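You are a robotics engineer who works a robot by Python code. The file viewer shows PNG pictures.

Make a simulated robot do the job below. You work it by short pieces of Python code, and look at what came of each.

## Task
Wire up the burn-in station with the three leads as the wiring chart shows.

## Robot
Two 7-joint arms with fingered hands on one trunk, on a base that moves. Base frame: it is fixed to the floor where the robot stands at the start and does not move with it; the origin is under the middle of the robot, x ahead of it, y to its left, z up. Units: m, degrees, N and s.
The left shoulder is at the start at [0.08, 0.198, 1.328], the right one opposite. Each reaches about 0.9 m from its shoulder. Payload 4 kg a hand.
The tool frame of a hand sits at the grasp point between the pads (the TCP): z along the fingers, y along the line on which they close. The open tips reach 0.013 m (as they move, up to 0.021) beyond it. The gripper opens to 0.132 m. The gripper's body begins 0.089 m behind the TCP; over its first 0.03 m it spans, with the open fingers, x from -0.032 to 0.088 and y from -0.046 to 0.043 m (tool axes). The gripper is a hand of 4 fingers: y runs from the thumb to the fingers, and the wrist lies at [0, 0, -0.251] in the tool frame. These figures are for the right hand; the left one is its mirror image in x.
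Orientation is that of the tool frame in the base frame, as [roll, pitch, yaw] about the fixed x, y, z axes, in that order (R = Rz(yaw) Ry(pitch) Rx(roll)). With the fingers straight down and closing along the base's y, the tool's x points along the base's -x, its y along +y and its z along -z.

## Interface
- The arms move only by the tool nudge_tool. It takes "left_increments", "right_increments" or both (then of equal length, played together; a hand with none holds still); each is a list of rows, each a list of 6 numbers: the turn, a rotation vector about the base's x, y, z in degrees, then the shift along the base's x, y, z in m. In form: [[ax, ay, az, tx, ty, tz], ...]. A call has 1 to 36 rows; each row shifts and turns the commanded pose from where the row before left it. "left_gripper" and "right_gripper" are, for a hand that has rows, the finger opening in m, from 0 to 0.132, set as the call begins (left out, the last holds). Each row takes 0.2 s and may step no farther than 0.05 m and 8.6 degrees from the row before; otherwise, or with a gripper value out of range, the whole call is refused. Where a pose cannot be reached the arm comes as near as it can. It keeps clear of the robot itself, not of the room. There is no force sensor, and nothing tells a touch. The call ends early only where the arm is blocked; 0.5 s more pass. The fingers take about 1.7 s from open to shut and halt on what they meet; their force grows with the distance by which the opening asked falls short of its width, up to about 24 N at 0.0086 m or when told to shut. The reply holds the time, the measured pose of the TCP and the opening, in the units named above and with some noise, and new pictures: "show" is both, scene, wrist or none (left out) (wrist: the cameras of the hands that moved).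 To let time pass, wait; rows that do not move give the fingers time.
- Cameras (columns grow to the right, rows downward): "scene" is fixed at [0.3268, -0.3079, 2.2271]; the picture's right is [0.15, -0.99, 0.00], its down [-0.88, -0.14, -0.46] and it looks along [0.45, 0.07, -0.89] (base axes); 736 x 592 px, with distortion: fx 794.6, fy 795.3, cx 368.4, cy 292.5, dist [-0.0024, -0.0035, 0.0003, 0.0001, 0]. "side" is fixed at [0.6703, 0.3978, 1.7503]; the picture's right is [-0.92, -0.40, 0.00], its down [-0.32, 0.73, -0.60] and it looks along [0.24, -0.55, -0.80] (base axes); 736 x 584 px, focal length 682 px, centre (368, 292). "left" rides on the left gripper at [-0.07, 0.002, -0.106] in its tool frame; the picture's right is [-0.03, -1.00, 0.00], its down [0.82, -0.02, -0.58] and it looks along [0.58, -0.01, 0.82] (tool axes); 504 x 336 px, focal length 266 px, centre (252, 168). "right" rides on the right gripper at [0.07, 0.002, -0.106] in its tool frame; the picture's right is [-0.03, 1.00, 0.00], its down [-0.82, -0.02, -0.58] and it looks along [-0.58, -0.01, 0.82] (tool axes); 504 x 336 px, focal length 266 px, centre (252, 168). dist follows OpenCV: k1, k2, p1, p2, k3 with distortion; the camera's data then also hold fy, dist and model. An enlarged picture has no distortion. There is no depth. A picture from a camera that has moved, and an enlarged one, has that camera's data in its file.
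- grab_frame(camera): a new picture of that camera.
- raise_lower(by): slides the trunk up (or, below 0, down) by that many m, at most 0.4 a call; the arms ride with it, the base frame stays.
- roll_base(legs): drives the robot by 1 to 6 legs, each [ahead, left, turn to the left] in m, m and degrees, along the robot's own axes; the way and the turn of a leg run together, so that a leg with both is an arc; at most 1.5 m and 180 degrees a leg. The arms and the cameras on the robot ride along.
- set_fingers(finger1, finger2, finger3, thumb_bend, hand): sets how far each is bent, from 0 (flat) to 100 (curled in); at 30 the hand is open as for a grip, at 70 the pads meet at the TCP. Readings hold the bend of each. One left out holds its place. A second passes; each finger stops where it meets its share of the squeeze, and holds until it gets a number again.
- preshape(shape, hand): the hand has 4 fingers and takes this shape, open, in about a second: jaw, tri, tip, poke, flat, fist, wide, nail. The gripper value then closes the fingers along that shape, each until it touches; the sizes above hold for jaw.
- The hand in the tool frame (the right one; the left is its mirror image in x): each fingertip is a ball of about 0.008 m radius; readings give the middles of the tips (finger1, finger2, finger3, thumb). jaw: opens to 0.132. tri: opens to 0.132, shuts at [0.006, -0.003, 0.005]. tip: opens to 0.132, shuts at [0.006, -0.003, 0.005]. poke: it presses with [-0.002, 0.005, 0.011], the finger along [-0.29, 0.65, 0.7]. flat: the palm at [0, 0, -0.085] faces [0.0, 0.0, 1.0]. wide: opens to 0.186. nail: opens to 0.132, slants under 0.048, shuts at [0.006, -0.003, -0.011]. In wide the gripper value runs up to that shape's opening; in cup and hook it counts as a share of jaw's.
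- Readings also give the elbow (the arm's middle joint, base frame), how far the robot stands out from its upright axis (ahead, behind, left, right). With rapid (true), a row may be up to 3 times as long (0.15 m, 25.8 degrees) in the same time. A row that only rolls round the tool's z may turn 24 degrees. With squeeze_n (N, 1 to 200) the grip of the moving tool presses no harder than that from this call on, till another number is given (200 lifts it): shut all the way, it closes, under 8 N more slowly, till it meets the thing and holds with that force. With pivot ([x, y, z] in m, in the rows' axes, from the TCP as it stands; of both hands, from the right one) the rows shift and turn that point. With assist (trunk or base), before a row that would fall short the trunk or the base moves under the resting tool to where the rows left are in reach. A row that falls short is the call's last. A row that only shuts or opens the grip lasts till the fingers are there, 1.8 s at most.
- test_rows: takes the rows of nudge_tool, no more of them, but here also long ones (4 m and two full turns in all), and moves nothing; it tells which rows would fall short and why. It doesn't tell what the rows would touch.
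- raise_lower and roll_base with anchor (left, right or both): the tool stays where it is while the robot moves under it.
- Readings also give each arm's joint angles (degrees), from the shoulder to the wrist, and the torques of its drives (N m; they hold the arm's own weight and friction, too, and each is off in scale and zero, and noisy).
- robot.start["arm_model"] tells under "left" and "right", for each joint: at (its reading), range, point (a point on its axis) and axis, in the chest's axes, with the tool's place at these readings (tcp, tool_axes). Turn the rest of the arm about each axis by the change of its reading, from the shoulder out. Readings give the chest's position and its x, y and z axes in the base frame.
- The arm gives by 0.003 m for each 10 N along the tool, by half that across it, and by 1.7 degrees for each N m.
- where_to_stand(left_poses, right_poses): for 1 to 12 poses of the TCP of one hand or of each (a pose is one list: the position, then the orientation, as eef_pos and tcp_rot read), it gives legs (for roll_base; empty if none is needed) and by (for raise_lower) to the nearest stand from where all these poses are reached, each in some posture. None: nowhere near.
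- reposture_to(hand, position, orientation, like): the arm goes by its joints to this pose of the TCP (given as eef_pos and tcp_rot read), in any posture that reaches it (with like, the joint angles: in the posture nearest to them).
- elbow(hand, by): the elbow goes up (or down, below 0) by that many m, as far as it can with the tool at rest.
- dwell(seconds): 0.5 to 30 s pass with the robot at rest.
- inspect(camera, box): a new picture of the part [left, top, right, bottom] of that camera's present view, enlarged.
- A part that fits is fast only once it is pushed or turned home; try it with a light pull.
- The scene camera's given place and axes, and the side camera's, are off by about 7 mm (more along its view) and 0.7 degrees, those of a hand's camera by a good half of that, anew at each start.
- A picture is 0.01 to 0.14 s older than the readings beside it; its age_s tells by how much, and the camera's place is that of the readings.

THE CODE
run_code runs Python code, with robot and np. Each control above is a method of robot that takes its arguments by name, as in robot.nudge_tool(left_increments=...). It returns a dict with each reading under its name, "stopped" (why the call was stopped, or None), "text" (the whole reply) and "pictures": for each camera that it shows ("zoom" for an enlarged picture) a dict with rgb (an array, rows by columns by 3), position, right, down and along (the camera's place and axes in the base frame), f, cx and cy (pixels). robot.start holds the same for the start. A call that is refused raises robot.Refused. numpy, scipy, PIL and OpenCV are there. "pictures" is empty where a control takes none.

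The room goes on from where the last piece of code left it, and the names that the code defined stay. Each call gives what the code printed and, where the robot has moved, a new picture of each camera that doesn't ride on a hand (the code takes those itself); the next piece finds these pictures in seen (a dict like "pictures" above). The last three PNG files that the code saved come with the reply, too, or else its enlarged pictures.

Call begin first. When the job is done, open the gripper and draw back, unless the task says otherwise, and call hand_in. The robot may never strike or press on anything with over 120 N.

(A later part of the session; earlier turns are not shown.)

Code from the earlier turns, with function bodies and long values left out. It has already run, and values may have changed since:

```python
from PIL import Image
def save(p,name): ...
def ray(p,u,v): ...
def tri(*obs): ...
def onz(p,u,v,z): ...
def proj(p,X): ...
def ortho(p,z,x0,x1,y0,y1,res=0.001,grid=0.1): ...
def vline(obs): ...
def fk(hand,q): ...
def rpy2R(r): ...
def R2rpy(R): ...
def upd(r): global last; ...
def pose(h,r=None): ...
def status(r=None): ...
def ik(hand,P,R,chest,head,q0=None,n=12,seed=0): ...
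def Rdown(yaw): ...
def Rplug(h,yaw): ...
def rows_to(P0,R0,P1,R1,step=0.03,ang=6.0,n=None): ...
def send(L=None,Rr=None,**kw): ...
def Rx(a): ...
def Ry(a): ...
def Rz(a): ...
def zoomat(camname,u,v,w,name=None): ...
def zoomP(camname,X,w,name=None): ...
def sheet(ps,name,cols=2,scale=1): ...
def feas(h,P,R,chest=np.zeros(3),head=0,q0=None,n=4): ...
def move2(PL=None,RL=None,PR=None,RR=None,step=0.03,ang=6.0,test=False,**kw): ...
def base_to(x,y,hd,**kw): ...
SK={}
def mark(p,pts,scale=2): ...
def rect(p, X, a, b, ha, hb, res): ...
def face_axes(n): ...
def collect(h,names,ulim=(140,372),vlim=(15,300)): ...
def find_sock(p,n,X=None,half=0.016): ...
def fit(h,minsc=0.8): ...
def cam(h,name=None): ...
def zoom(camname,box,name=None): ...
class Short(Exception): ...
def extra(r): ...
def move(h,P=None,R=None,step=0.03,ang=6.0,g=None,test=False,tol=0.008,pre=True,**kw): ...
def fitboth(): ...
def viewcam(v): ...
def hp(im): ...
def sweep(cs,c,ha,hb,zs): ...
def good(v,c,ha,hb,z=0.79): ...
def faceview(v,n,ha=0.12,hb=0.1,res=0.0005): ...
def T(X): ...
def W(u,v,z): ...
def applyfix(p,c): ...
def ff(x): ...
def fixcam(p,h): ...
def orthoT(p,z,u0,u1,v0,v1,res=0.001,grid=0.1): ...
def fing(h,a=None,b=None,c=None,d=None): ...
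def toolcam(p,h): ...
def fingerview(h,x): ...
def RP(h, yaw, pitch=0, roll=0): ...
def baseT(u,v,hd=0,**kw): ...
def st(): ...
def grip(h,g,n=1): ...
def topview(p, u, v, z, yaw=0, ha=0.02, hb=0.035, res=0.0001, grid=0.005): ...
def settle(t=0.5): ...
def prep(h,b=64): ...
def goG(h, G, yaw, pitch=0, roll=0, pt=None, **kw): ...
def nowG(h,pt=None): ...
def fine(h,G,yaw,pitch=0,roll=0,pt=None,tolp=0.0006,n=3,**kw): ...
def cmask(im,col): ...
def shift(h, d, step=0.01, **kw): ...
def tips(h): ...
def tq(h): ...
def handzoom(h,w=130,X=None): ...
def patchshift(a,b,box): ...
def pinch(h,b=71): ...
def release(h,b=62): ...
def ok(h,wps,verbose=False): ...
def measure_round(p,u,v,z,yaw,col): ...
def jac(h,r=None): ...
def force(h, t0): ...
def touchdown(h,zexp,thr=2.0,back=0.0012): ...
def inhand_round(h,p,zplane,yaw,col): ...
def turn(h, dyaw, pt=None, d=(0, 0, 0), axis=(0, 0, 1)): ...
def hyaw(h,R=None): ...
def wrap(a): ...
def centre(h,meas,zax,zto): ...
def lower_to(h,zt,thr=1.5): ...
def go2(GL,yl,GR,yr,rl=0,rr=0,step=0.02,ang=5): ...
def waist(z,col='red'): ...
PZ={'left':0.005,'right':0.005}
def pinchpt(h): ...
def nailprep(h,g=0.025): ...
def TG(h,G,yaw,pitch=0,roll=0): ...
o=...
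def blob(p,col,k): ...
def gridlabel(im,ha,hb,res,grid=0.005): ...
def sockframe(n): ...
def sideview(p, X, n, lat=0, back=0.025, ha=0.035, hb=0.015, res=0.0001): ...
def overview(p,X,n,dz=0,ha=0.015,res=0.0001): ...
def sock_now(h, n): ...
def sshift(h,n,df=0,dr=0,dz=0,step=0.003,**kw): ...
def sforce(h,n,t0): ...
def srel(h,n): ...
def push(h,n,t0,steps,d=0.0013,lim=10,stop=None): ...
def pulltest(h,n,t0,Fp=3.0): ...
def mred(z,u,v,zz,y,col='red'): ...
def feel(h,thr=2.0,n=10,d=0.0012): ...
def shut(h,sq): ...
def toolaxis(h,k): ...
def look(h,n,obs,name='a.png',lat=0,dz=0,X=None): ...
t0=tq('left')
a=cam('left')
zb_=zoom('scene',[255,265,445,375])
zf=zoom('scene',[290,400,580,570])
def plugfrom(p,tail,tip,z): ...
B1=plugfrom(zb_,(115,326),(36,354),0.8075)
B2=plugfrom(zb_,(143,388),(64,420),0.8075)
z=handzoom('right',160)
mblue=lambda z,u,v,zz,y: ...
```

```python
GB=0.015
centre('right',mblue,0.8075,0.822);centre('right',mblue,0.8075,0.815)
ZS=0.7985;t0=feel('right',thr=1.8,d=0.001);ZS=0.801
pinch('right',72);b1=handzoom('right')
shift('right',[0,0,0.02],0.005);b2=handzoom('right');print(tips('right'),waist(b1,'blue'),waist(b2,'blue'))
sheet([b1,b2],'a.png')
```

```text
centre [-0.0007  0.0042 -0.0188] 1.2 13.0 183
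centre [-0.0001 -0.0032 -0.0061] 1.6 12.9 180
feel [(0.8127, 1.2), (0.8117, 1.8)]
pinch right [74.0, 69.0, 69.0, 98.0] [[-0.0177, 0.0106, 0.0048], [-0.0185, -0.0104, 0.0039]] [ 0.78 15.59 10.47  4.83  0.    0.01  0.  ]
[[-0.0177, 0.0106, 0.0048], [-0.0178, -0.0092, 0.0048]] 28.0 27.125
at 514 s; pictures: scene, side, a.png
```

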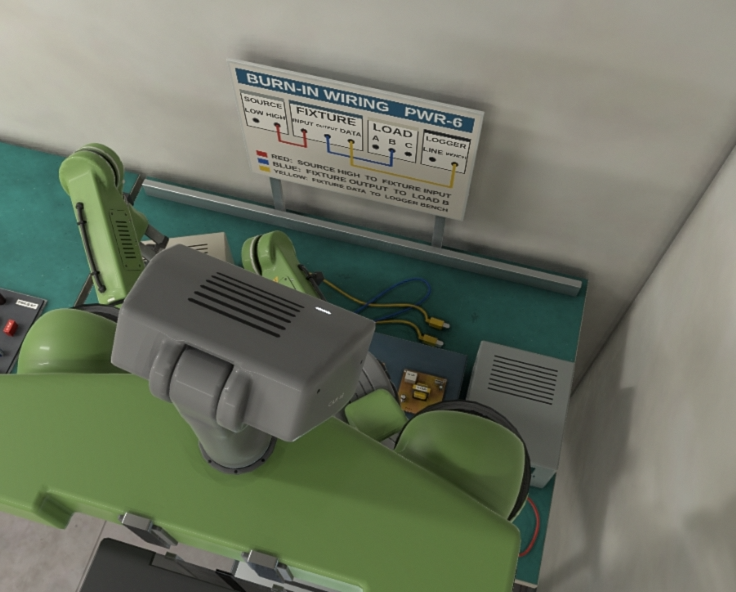

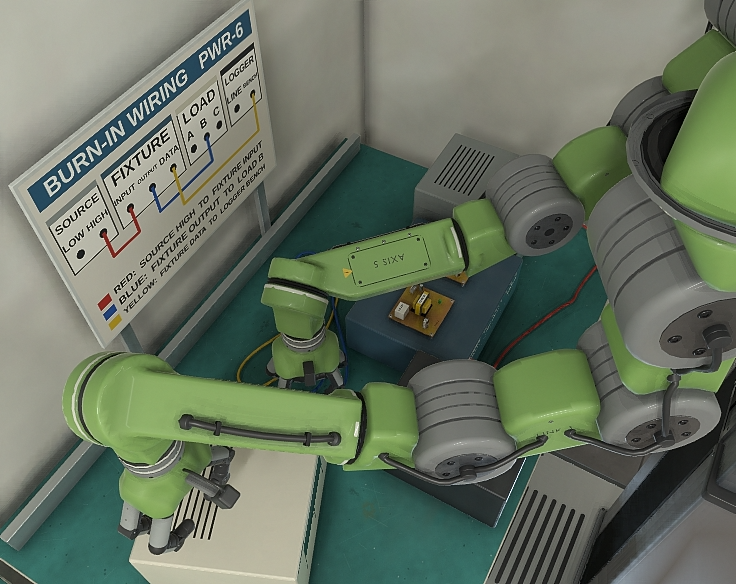

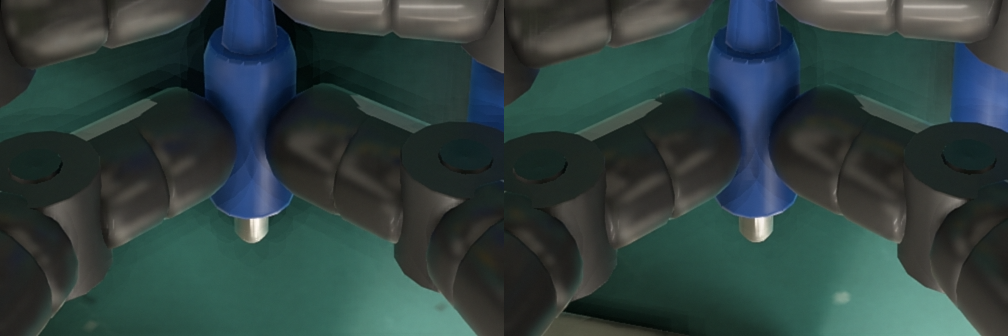

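```python
shift('right',[0,0,-0.012],0.004)
shift('right',[0.035*np.cos(np.radians(33)),0.035*np.sin(np.radians(33)),0],0.005)
shift('right',[0,0,-0.0065],0.003);print(nowG('right'),waist(handzoom('right'),'blue'))
release('right',62)
shift('right',[0,0,0.02],0.007)
z=handzoom('right',160);G=nowG('right');m=mblue(z,G[0],G[1],0.8075,hyaw('right'));print(m)
p=cam('right')
shift('right',[0,0,0.15],0.025)
sheet([z,p],'a.png')
```

```text
[0.9705 0.1034 0.8181] 0.0
release right [74.0, 62.0, 62.0, 57.0] [[-0.0184, 0.0216, 0.0048], [-0.0175, -0.0217, 0.0054]]
{'sh': array([0.9596, 0.1155, 0.8075]), 'G': array([0.9684, 0.1033, 0.8075]), 'yaw': 125.7, 'w': 12.8, 'n': 198}
at 523 s; pictures: scene, side, a.png
```

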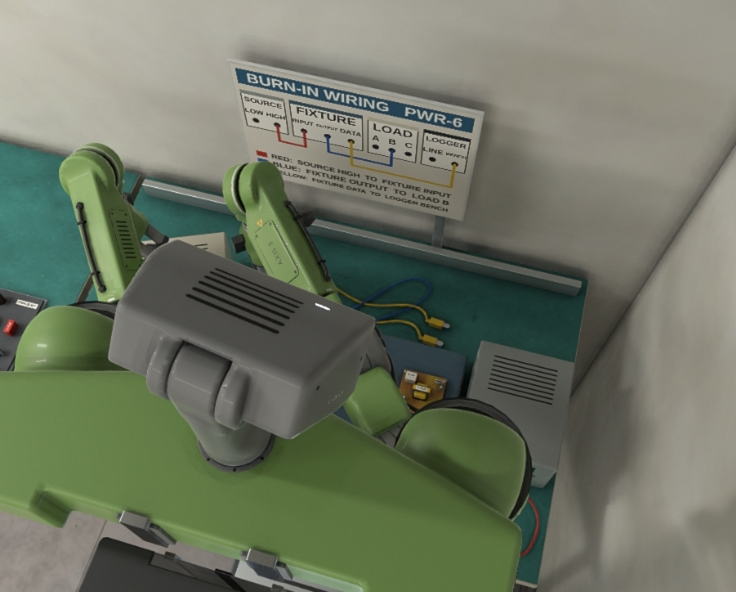

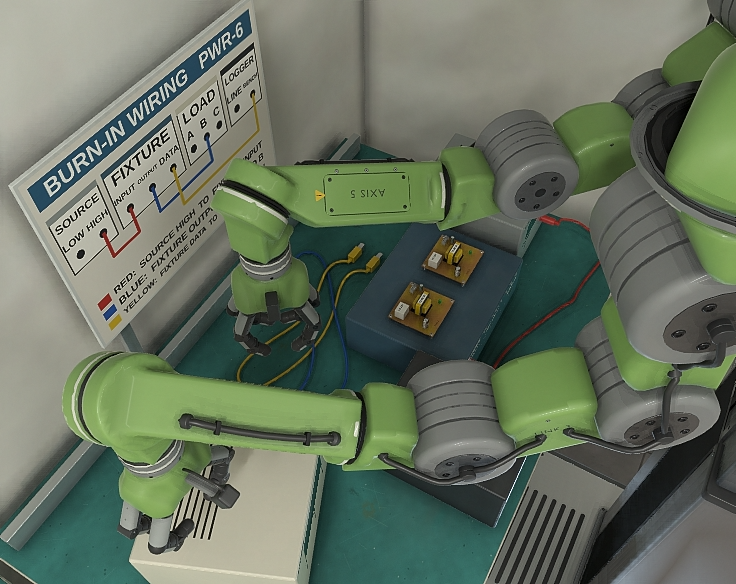

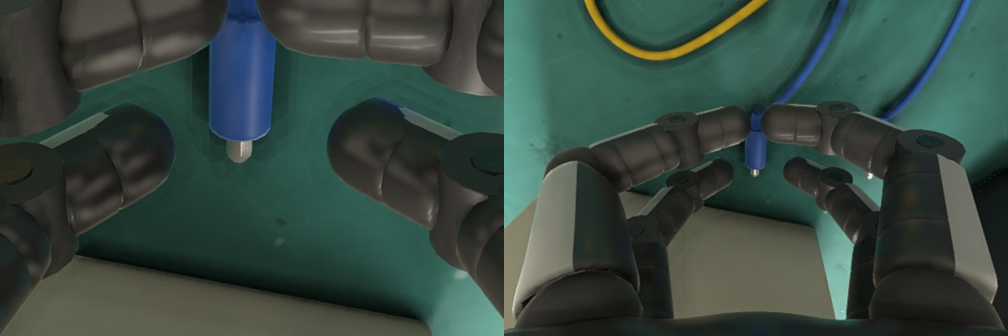

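```python
nailprep('right');GB=0.0175
goG('right',[0.967,0.105,0.835],125.7,-4,step=0.02)
def nailpick(h,meas,zax=0.8075,col='blue'):
    centre(h,meas,zax,0.824);centre(h,meas,zax,0.816)
    t0=tq(h);log=[]
    for i in range(12):
        shift(h,[0,0,-0.001]);F=force(h,t0);z=nowG(h)[2];log.append((float(round(z,4)),float(round(F[2],1))))
        if (F[2]>2.0 and z<0.8112) or F[2]>4.5:break
    print('feel',log)
    a=handzoom(h,160);shut(h,10);b=handzoom(h,160)
    shift(h,[0,0,0.024],0.006);shut(h,18);c=handzoom(h,160);print('waist',waist(b,col),waist(c,col))
    return a,b,c
o=nailpick('right',mblue)
sheet(o,'a.png',cols=3)
```

```text
right 0.0223 [[0.0184, 0.0198, -0.0108], [-0.0187, 0.0214, -0.0112], [-0.018, -0.0199, -0.0113], [0.0176, -0.0202, -0.0109]]
Traceback (most recent call last):
  File "code90", line 3, in <module>
    goG('right',[0.967,0.105,0.835],125.7,-4,step=0.02)
    ~~~^^^^^^^^^^^^^^^^^^^^^^^^^^^^^^^^^^^^^^^^^^^^^^^^
  File "code31", line 12, in goG
    return move(h,W(*G)-R@pt,R,**kw)
  File "code22", line 11, in move
    if 'fall short' in t['text']: raise Short(t['text'])
                                  ^^^^^^^^^^^^^^^^^^^^^^
Short: right hand would fall short: row 9 (row 9: the arm is stretched; short by 0.006 m and 0.0 degrees; the last pose is in reach with the trunk moved by -0.15 m; with assist the robot looks for a place from which the rows are in reach)
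right fingertips at the last pose, as now bent (base frame): [[0.975, -0.038, 0.835], [0.956, -0.007, 0.832], [0.992, 0.013, 0.832], [1.01, -0.018, 0.835]]
at 528 s; pictures: scene, side
```

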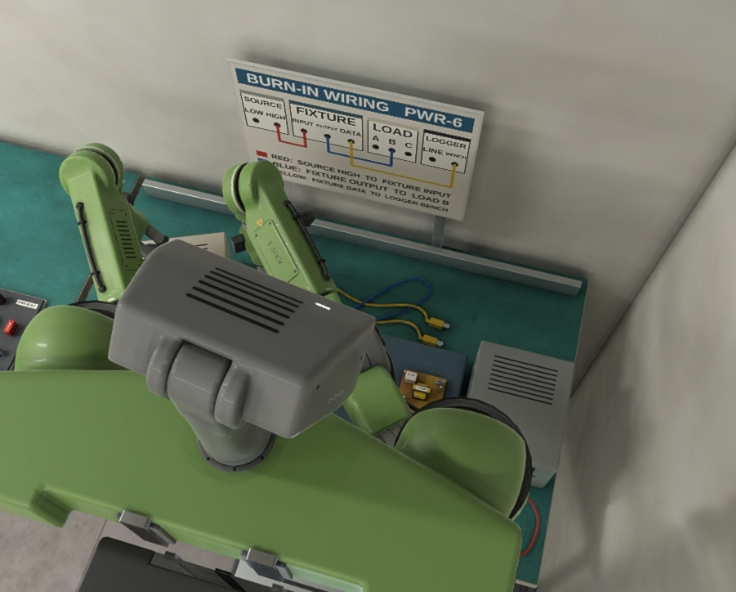

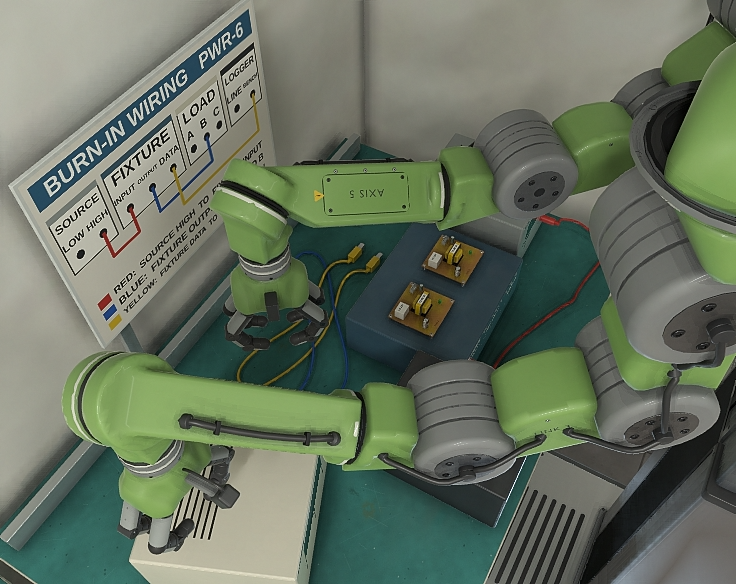

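```python
move('left',W(0.97,0.36,1.08),RP('left',0))
upd(robot.raise_lower(by=-0.08));st()
goG('right',[0.967,0.105,0.835],125.7,-4,step=0.02)
def nailpick(h,meas,zax=0.8075,col='blue'):
    centre(h,meas,zax,0.824);centre(h,meas,zax,0.816)
    t0=tq(h);log=[]
    for i in range(12):
        shift(h,[0,0,-0.001]);F=force(h,t0);z=nowG(h)[2];log.append((float(round(z,4)),float(round(F[2],1))))
        if (F[2]>2.0 and z<0.8112) or F[2]>4.5:break
    print('feel',log)
    a=handzoom(h,160);shut(h,10);b=handzoom(h,160)
    shift(h,[0,0,0.024],0.006);shut(h,18);c=handzoom(h,160);print('waist',waist(b,col),waist(c,col))
    return a,b,c
o=nailpick('right',mblue)
sheet(o,'a.png',cols=3)
```

```text
left T [0.9702 0.3577 1.0023] yaw 0.1 pitch 0.1 roll 0.1 bend [68.0, 67.0, 67.0, 52.0] q [34, 3, 74, 39, 114, 155, -10] elb [0.72 0.19 1.16]
right T [0.98   0.0861 0.9116] yaw 129.4 pitch 0.4 roll -0.4 bend [68.0, 68.0, 68.0, 52.0] q [-44, 30, 34, 37, 136, 126, -40] elb [ 0.75 -0.13  1.14]
base T [ 0.495  -0.0994] -0.2 chest z 1.3262 t 531.4
centre [ 0.0069 -0.0042 -0.0081] -0.7 12.6 348
centre [ 0.0001  0.0009 -0.0087] 0.2 12.7 246
feel [(0.8157, 0.9), (0.8145, 0.3), (0.8126, 0.9), (0.8123, 0.8), (0.813, 0.1), (0.81, 1.0), (0.8101, 0.5), (0.8085, 1.4), (0.808, 5.1)]
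shut [[0.0183, 0.0096, -0.0121], [-0.0176, 0.0112, -0.0116], [-0.0178, -0.0126, -0.0123], [0.0177, -0.0021, -0.0116]]
shut [[0.0181, 0.0095, -0.0116], [-0.0179, 0.0101, -0.0125], [-0.0177, -0.0121, -0.0122], [0.0173, -0.0015, -0.012]]
waist 63.0 55.75
at 545 s; pictures: scene, side, a.png
```

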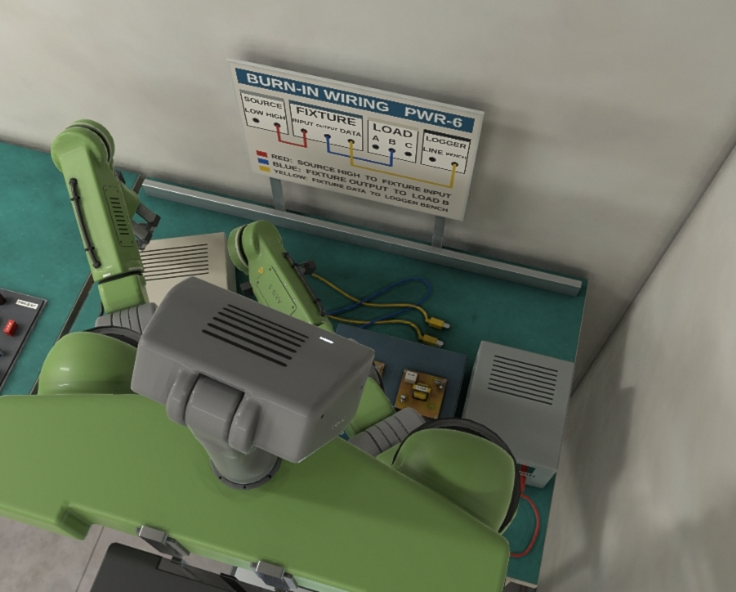

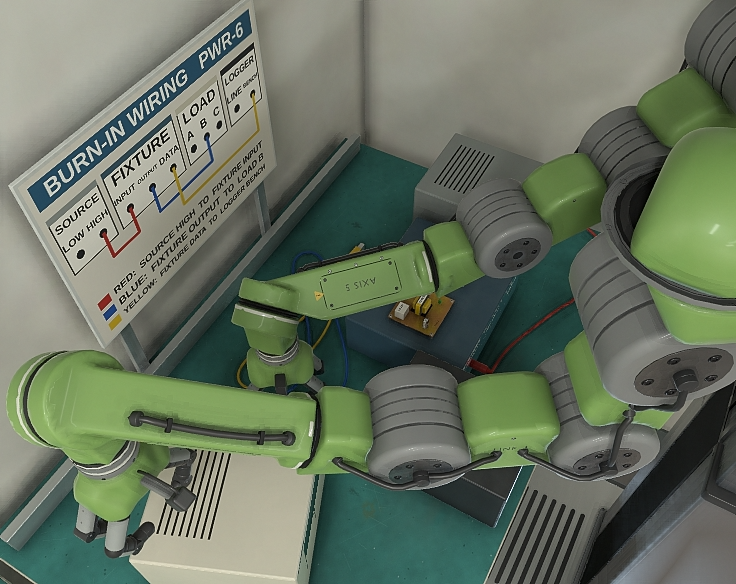

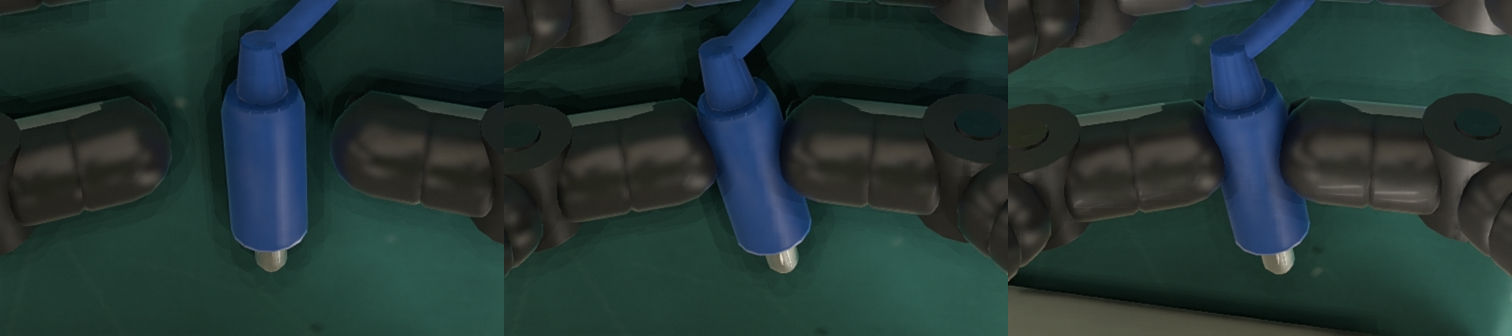

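```python
goG('right',[0.985,0.08,0.96],115,0,step=0.02)
goG('right',[1.05,-0.06,1.03],50,0,step=0.02)
a=handzoom('right',160)
goG('right',[1.09,-0.27,1.03],-20,0,step=0.015)
goG('right',[1.10,-0.42,0.98],-45,0,step=0.012);settle(1)
goG('right',[1.10,-0.47,0.92],-55,0,step=0.012);settle(1)
b=handzoom('right',160);st()
sheet([np.vstack([a['rgb'],b['rgb']]),zoom('side',[220,150,440,430])],'a.png')
```

```text
left T [0.9707 0.3555 1.0014] yaw 0.1 pitch 0.1 roll 0.1 bend [68.0, 67.0, 67.0, 52.0] q [34, 3, 68, 44, 114, 155, -10] elb [0.73 0.19 1.16]
right T [ 1.0894 -0.4567  0.9116] yaw -54.7 pitch 0.2 roll 0.3 bend [74.0, 74.0, 73.0, 84.0] q [16, 31, 16, 60, 130, 135, 77] elb [ 0.8  -0.37  1.11]
base T [ 0.495  -0.0994] -0.2 chest z 1.3424 t 560.0
at 560 s; pictures: scene, side, a.png
```

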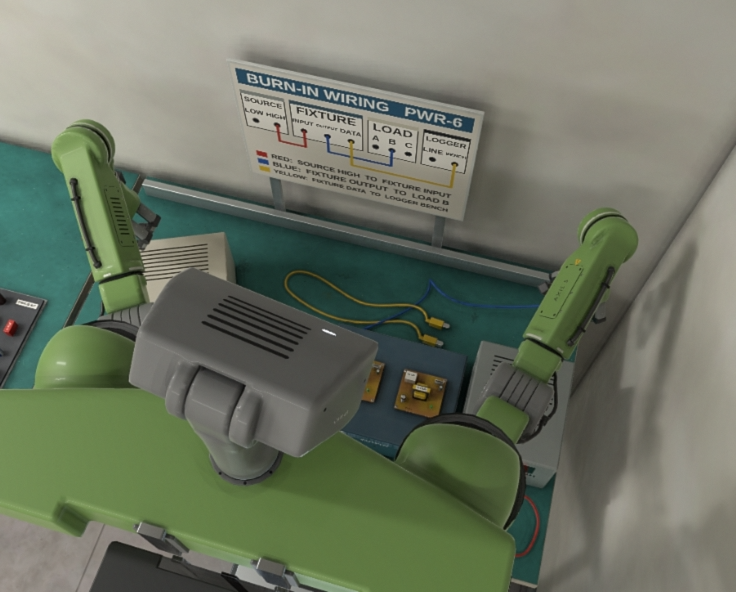

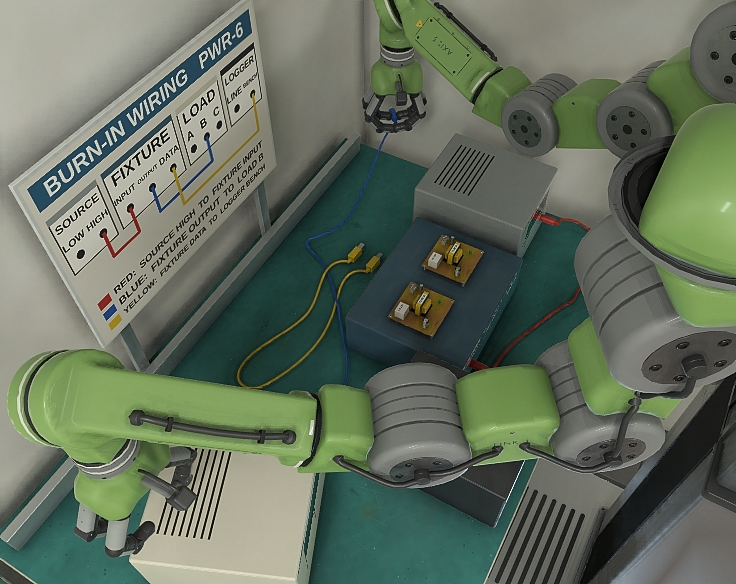

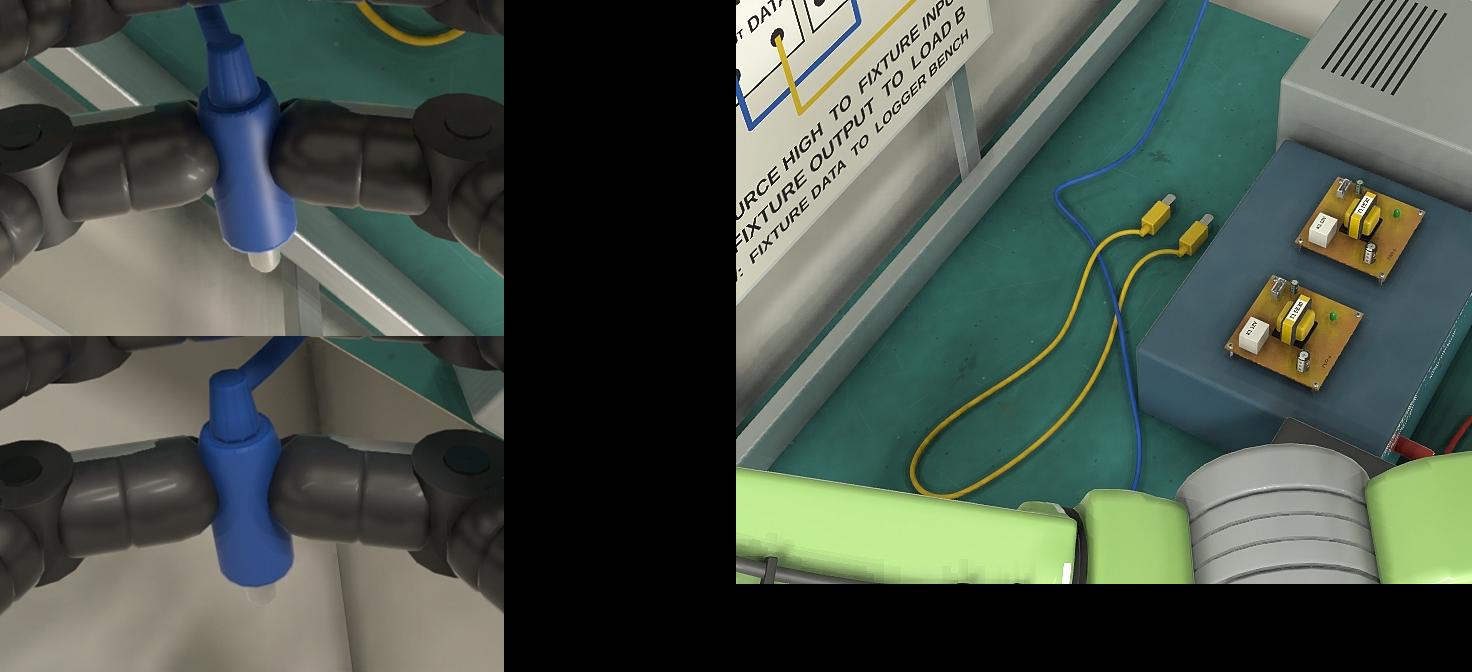

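```python
def measure_box(p,u,v,ztop,yaw):
    res=0.0001;ha=0.016;hb=0.035
    f=Rz(yaw-6.2)@np.array([1.,0,0]);rt=Rz(yaw-6.2)@np.array([0,-1.,0])
    im=rect(p,W(u,v,ztop),rt,-f,ha,hb,res);m=cmask(im,'yellow')
    w=m.sum(1);wm=np.median(w[(w>115)&(w<200)]);rows=np.where(np.abs(w-wm)<4)[0]
    cx=np.array([np.where(m[r])[0].mean() for r in rows]);k=np.polyfit(rows,cx,1)
    c0=int(np.polyval(k,rows.min()));top=np.where(m[:,c0-10:c0+10].mean(1)>0.5)[0].min();sh=hb-top*res
    pt=lambda s:T(W(u,v,ztop)+f*s+rt*(np.polyval(k,(hb-s)/res)*res-ha))
    return dict(sh=pt(sh),G=pt(sh-GB),yaw=round(float(yaw+np.degrees(np.arctan(k[0]))),1),w=round(float(wm*0.1),2),n=len(rows))
GB=0.014
prep('left',63.5);PZ['left']=0.005
goG('left',[1.0,0.12,1.0],-50,ang=8)
goG('left',[1.04,-0.22,0.95],-93,ang=8)
goG('left',[1.041,-0.22,0.845],-93,step=0.015)
z=handzoom('left',160);print(measure_box(z,1.041,-0.22,0.818,-93))
sheet([z,cam('left')],'a.png');st()
```

```text
left [74.0, 63.0, 63.0, 91.0] [[-0.0176, 0.01, -0.011], [0.0182, 0.0197, 0.0051], [0.018, -0.0204, 0.0049], [-0.0182, -0.0101, -0.0111]]
{'sh': array([ 1.038, -0.231,  0.818]), 'G': array([ 1.0392, -0.217 ,  0.818 ]), 'yaw': -95.1, 'w': 13.1, 'n': 138}
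left T [ 1.0435 -0.2024  0.8532] yaw -92.9 pitch -0.3 roll -0.2 bend [74.0, 63.0, 63.0, 57.0] q [-32, 29, 31, 34, 142, 115, -8] elb [ 0.78 -0.04  1.12]
right T [ 1.0914 -0.4587  0.9107] yaw -54.8 pitch -0.0 roll 0.4 bend [74.0, 74.0, 73.0, 84.0] q [16, 33, 13, 64, 125, 141, 73] elb [ 0.8  -0.37  1.09]
base T [ 0.495  -0.0994] -0.2 chest z 1.3261 t 577.1
at 577 s; pictures: scene, side, a.png
```

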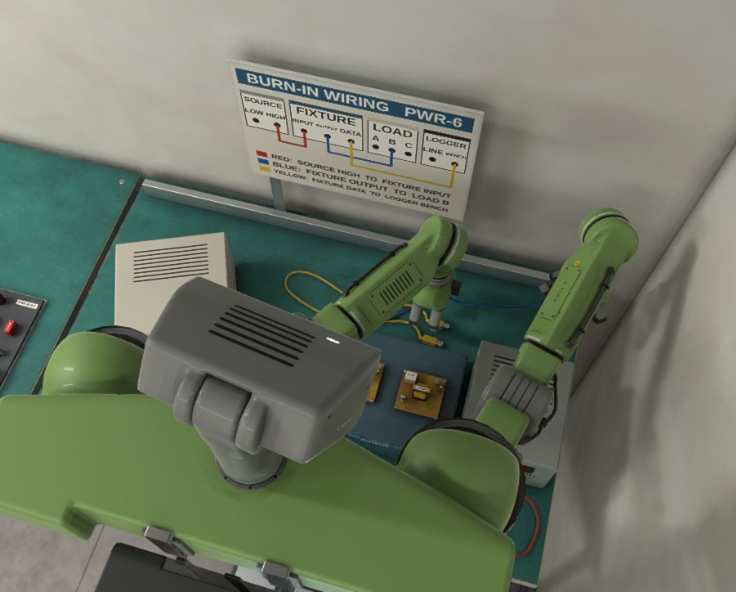

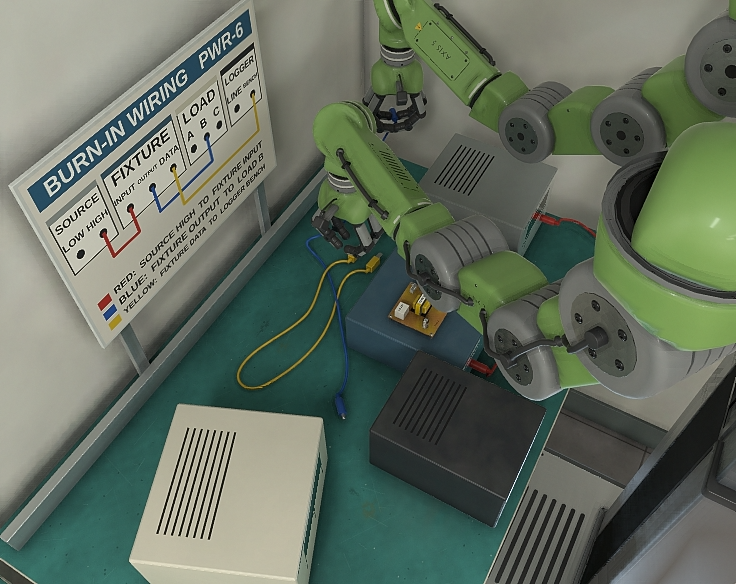

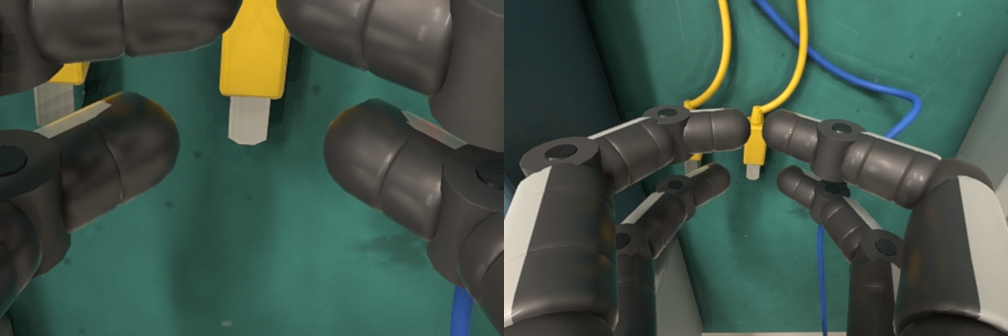

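```python
release('left',64.5)
centre('left',measure_box,0.818,0.828);centre('left',measure_box,0.818,0.821)
lower_to('left',0.8130,thr=3)
y0=handzoom('left');pinch('left',72);y1=handzoom('left')
shift('left',[0,0,0.03],0.006);y2=handzoom('left');print(tips('left'))
sheet([y0,y1,y2],'a.png',cols=3)
```

```text
release left [74.0, 64.0, 64.0, 57.0] [[0.0179, 0.0183, 0.0056], [0.0179, -0.0179, 0.0054]]
centre [ 0.0003  0.0014 -0.0216] -1.9 13.1 142
centre [ 0.0015  0.002  -0.0041] -0.7 12.8 165
lower [(0.8197, 0.9), (0.8176, 0.3), (0.8162, 1.0), (0.815, 0.6), (0.8147, -0.3), (0.8126, 0.6)]
pinch left [74.0, 67.0, 67.0, 57.0] [[0.0184, 0.0118, 0.006], [0.0173, -0.012, 0.0059]] [ 1.32 16.29 12.97  7.2  -0.01 -0.01 -0.1 ]
[[0.0184, 0.0118, 0.006], [0.0173, -0.012, 0.0059]]
at 588 s; pictures: scene, side, a.png
```

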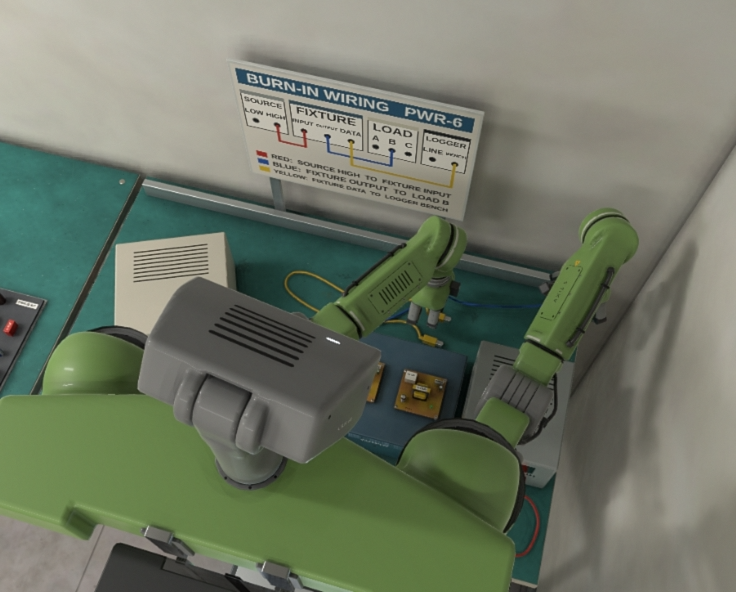

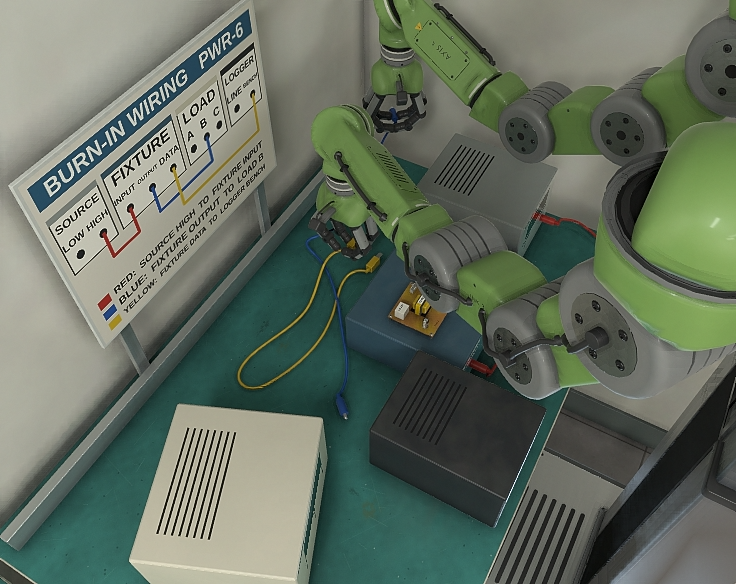

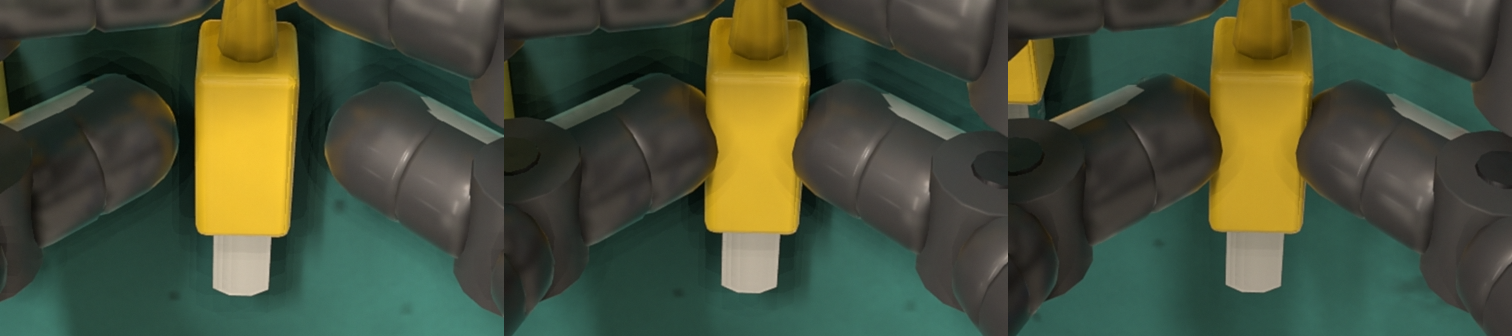

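```python
goG('left',[1.06,-0.19,0.90],-93,step=0.015)
goG('left',[1.09,-0.04,0.98],-90,step=0.015);settle(1)
a=zoom('side',[220,150,440,430])
goG('right',[1.05,-0.42,1.02],-30,step=0.012)
goG('right',[1.02,-0.37,1.07],0,step=0.012);settle(2)
b=zoom('side',[220,150,440,430])
sheet([a,b],'a.png');st()
```

```text
left T [ 1.0895 -0.0245  0.9856] yaw -89.9 pitch -0.2 roll 0.1 bend [74.0, 67.0, 67.0, 57.0] q [-12, 18, 54, 37, 126, 140, -41] elb [0.79 0.04 1.17]
right T [ 1.003  -0.369   1.0591] yaw 0.2 pitch 0.2 roll 0.1 bend [74.0, 74.0, 73.0, 84.0] q [8, -9, 91, 35, 106, 164, 7] elb [ 0.72 -0.32  1.2 ]
base T [ 0.495  -0.0994] -0.2 chest z 1.3511 t 600.5
at 601 s; pictures: scene, side, a.png
```

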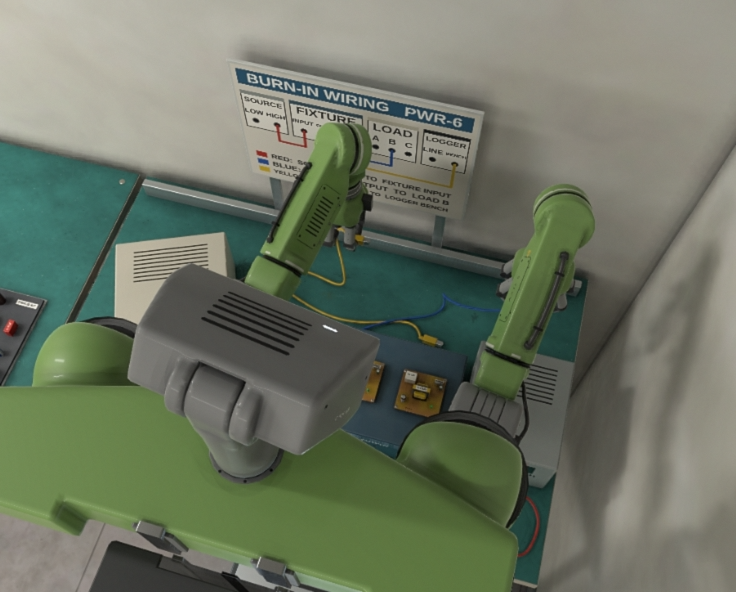

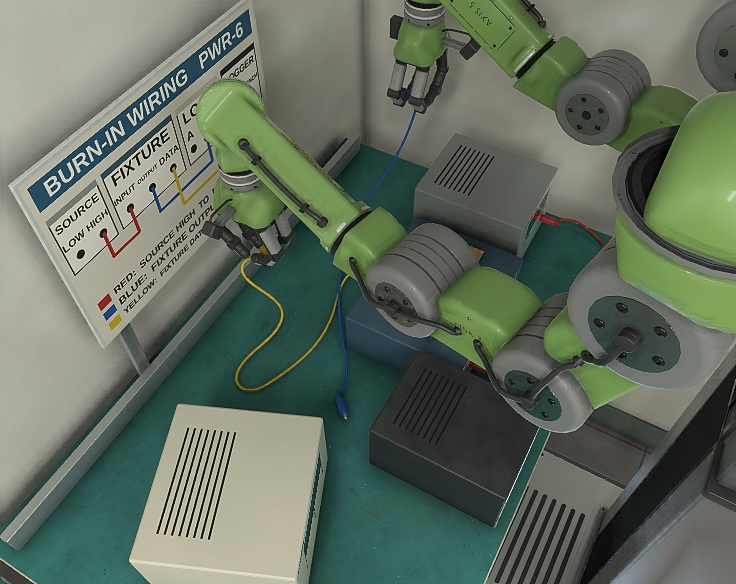

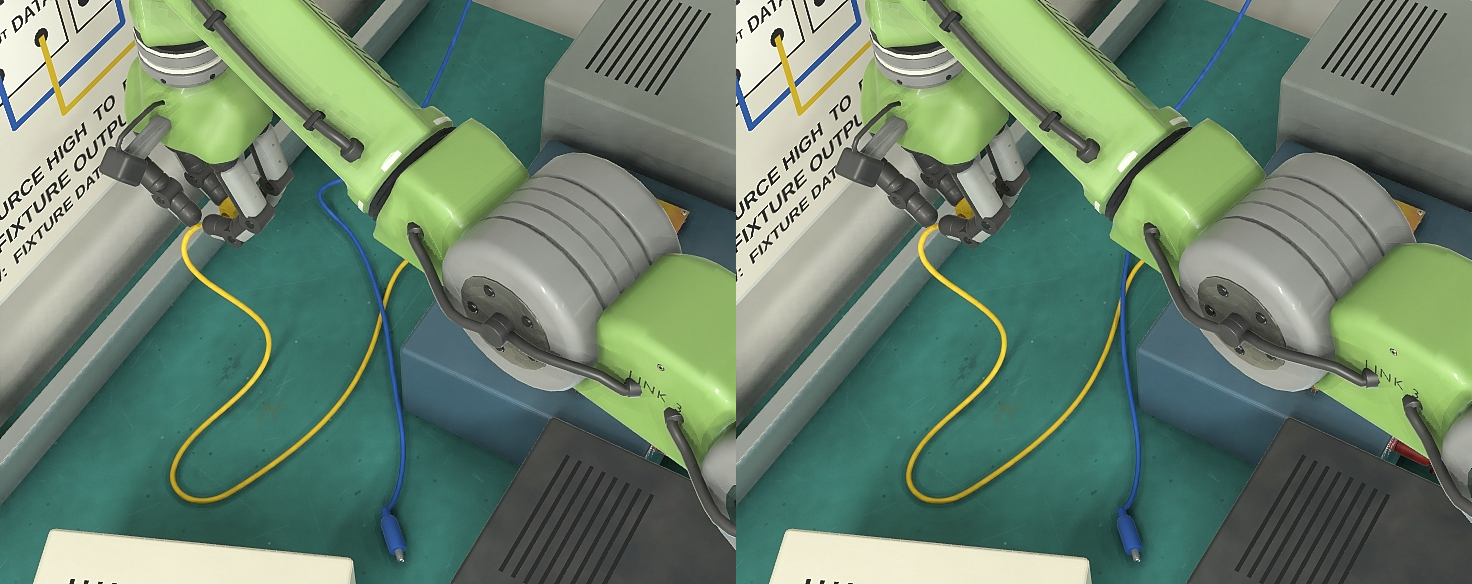

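```python
goG('left',[1.088,-0.10,0.90],-90,step=0.01)
goG('left',[1.088,-0.125,0.83],-90,step=0.01)
goG('left',[1.088,-0.13,0.818],-90,step=0.004)
lower_to('left',0.8135,thr=2)
release('left',62);y3=handzoom('left')
shift('left',[0,0,0.05],0.01);y4=cam('left')
sheet([y3,y4],'a.png')
```

```text
lower [(0.8173, 1.6), (0.815, 2.5)]
release left [74.0, 62.0, 62.0, 91.0] [[0.0176, 0.0216, 0.0047], [0.0183, -0.0203, 0.0045]]
at 611 s; pictures: scene, side, a.png
```

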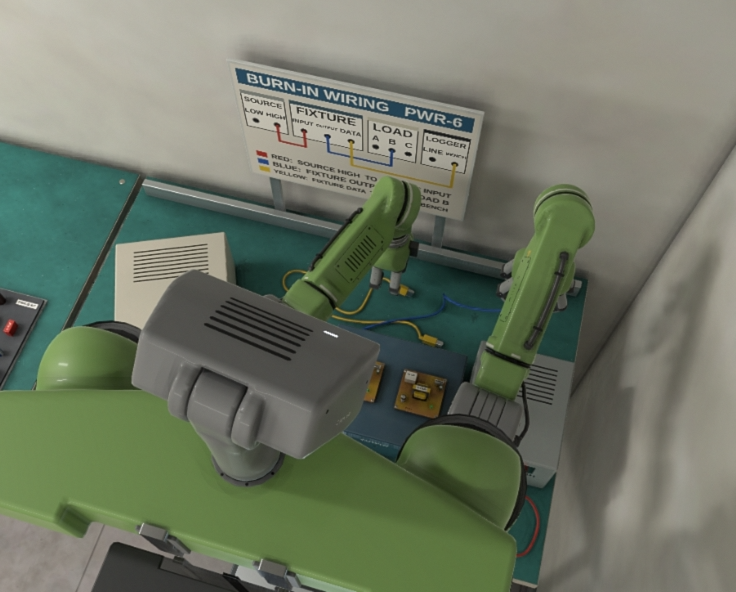

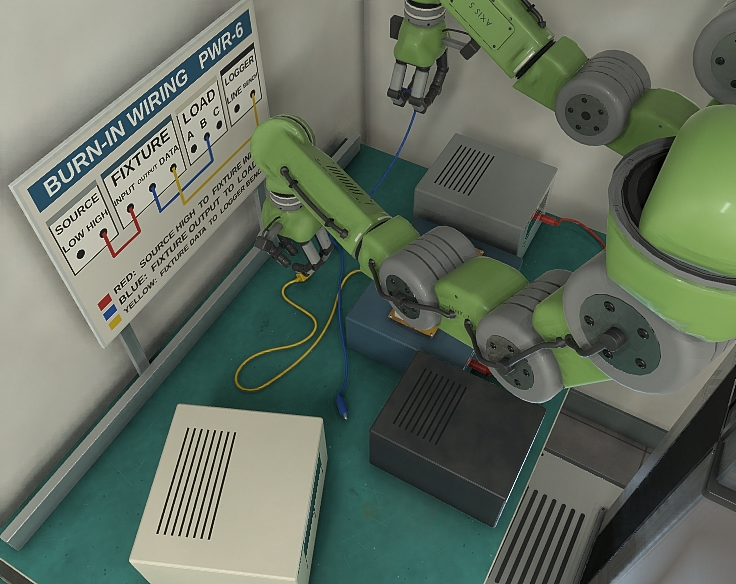

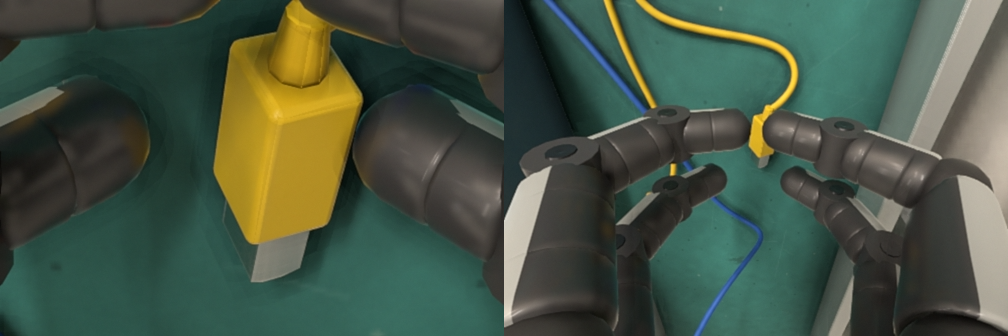

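```python
settle(2)
a=zoomP('scene',W(1.09,-0.13,0.808),70);b=zoomP('left',W(1.09,-0.13,0.808),84);c=zoomP('side',W(1.09,-0.13,0.808),80)
sheet([a,c,b],'a.png',cols=3,scale=0.7)
```

```text
at 613 s; pictures: scene, side, a.png
```

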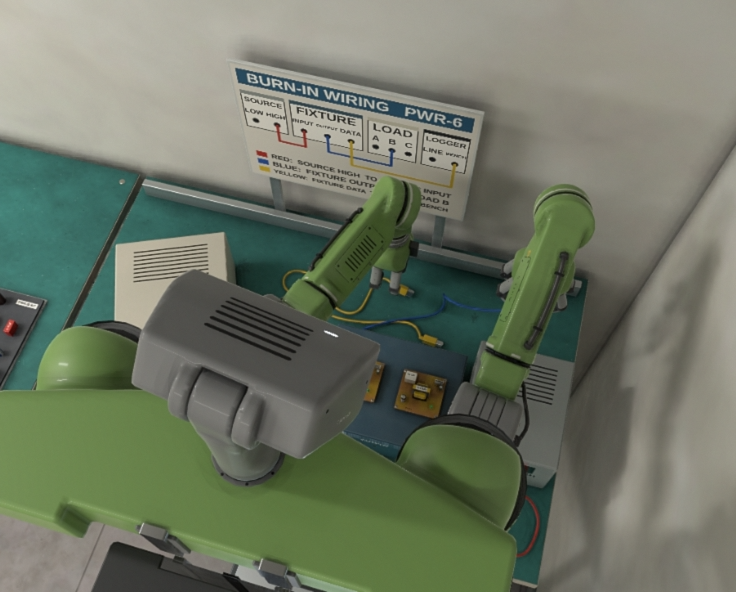

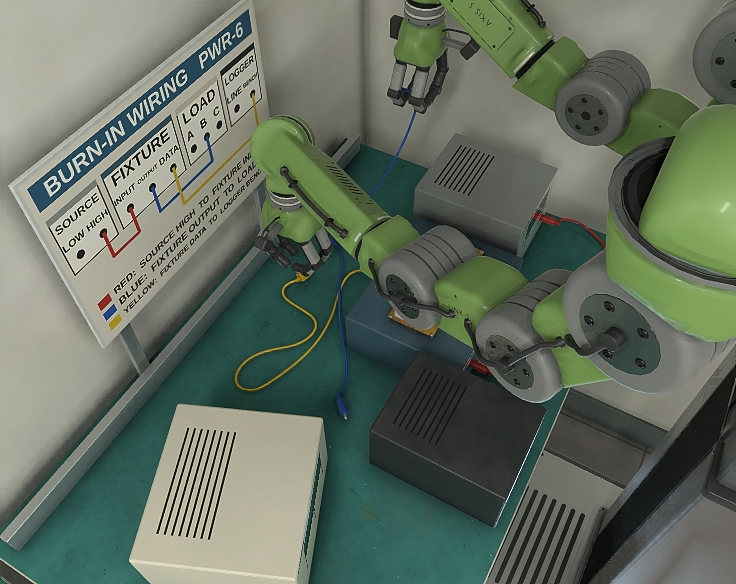

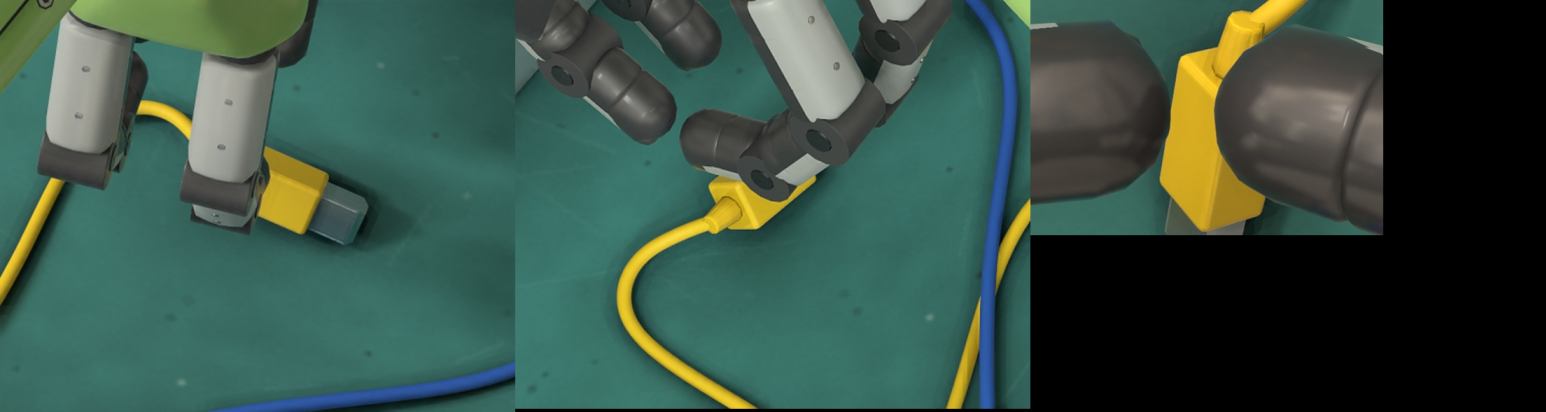

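```python
goG('left',[1.05,-0.10,0.99],-90,step=0.025)
goG('left',[1.02,0.20,1.02],-30,step=0.03,ang=8)
zz=zoomP('side',W(0.912,0.057,0.8075),122);b=blob(zz,'blue',8);c=T(onz(zz,*b,0.8075));print(c)
Image.fromarray(topview(zz,c[0],c[1],0.8075,0,0.05,0.05,0.0002,0.01)).save('a.png')
for bv in(-0.10,0.0):
  for cz in(1.33,1.42):
    for yw in(115,130):
        P,R=TG('left',[0.912,0.057,0.81],yw,-4) ;P=P+R@np.array([0,0,0.016])
        o=ik('left',P,R,W(0.497,bv,cz),-6.4,q0=np.array([-10,10,20,60,140,110,-160.]),n=5)
        print(bv,cz,yw,[np.round(a).astype(int).tolist() for a in o if a[5]>0][:3])
```

```text
[0.9055 0.0558 0.8075]
-0.1 1.33 115 [[-7, -8, 16, 97, 136, 130, 166]]
-0.1 1.33 130 [[-7, -25, 51, 73, 143, 117, -172]]
-0.1 1.42 115 [[-7, -30, 78, 21, 161, 80, -172]]
-0.1 1.42 130 [[-7, -10, 21, 78, 151, 103, -165]]
0.0 1.33 115 [[-23, -17, 45, 72, 143, 119, -172]]
0.0 1.33 130 [[-23, -10, 30, 83, 139, 123, -160]]
0.0 1.42 115 [[-23, -5, 20, 73, 151, 102, -164]]
0.0 1.42 130 [[-23, -5, 19, 73, 150, 101, -149]]
at 617 s; pictures: scene, side, a.png
```

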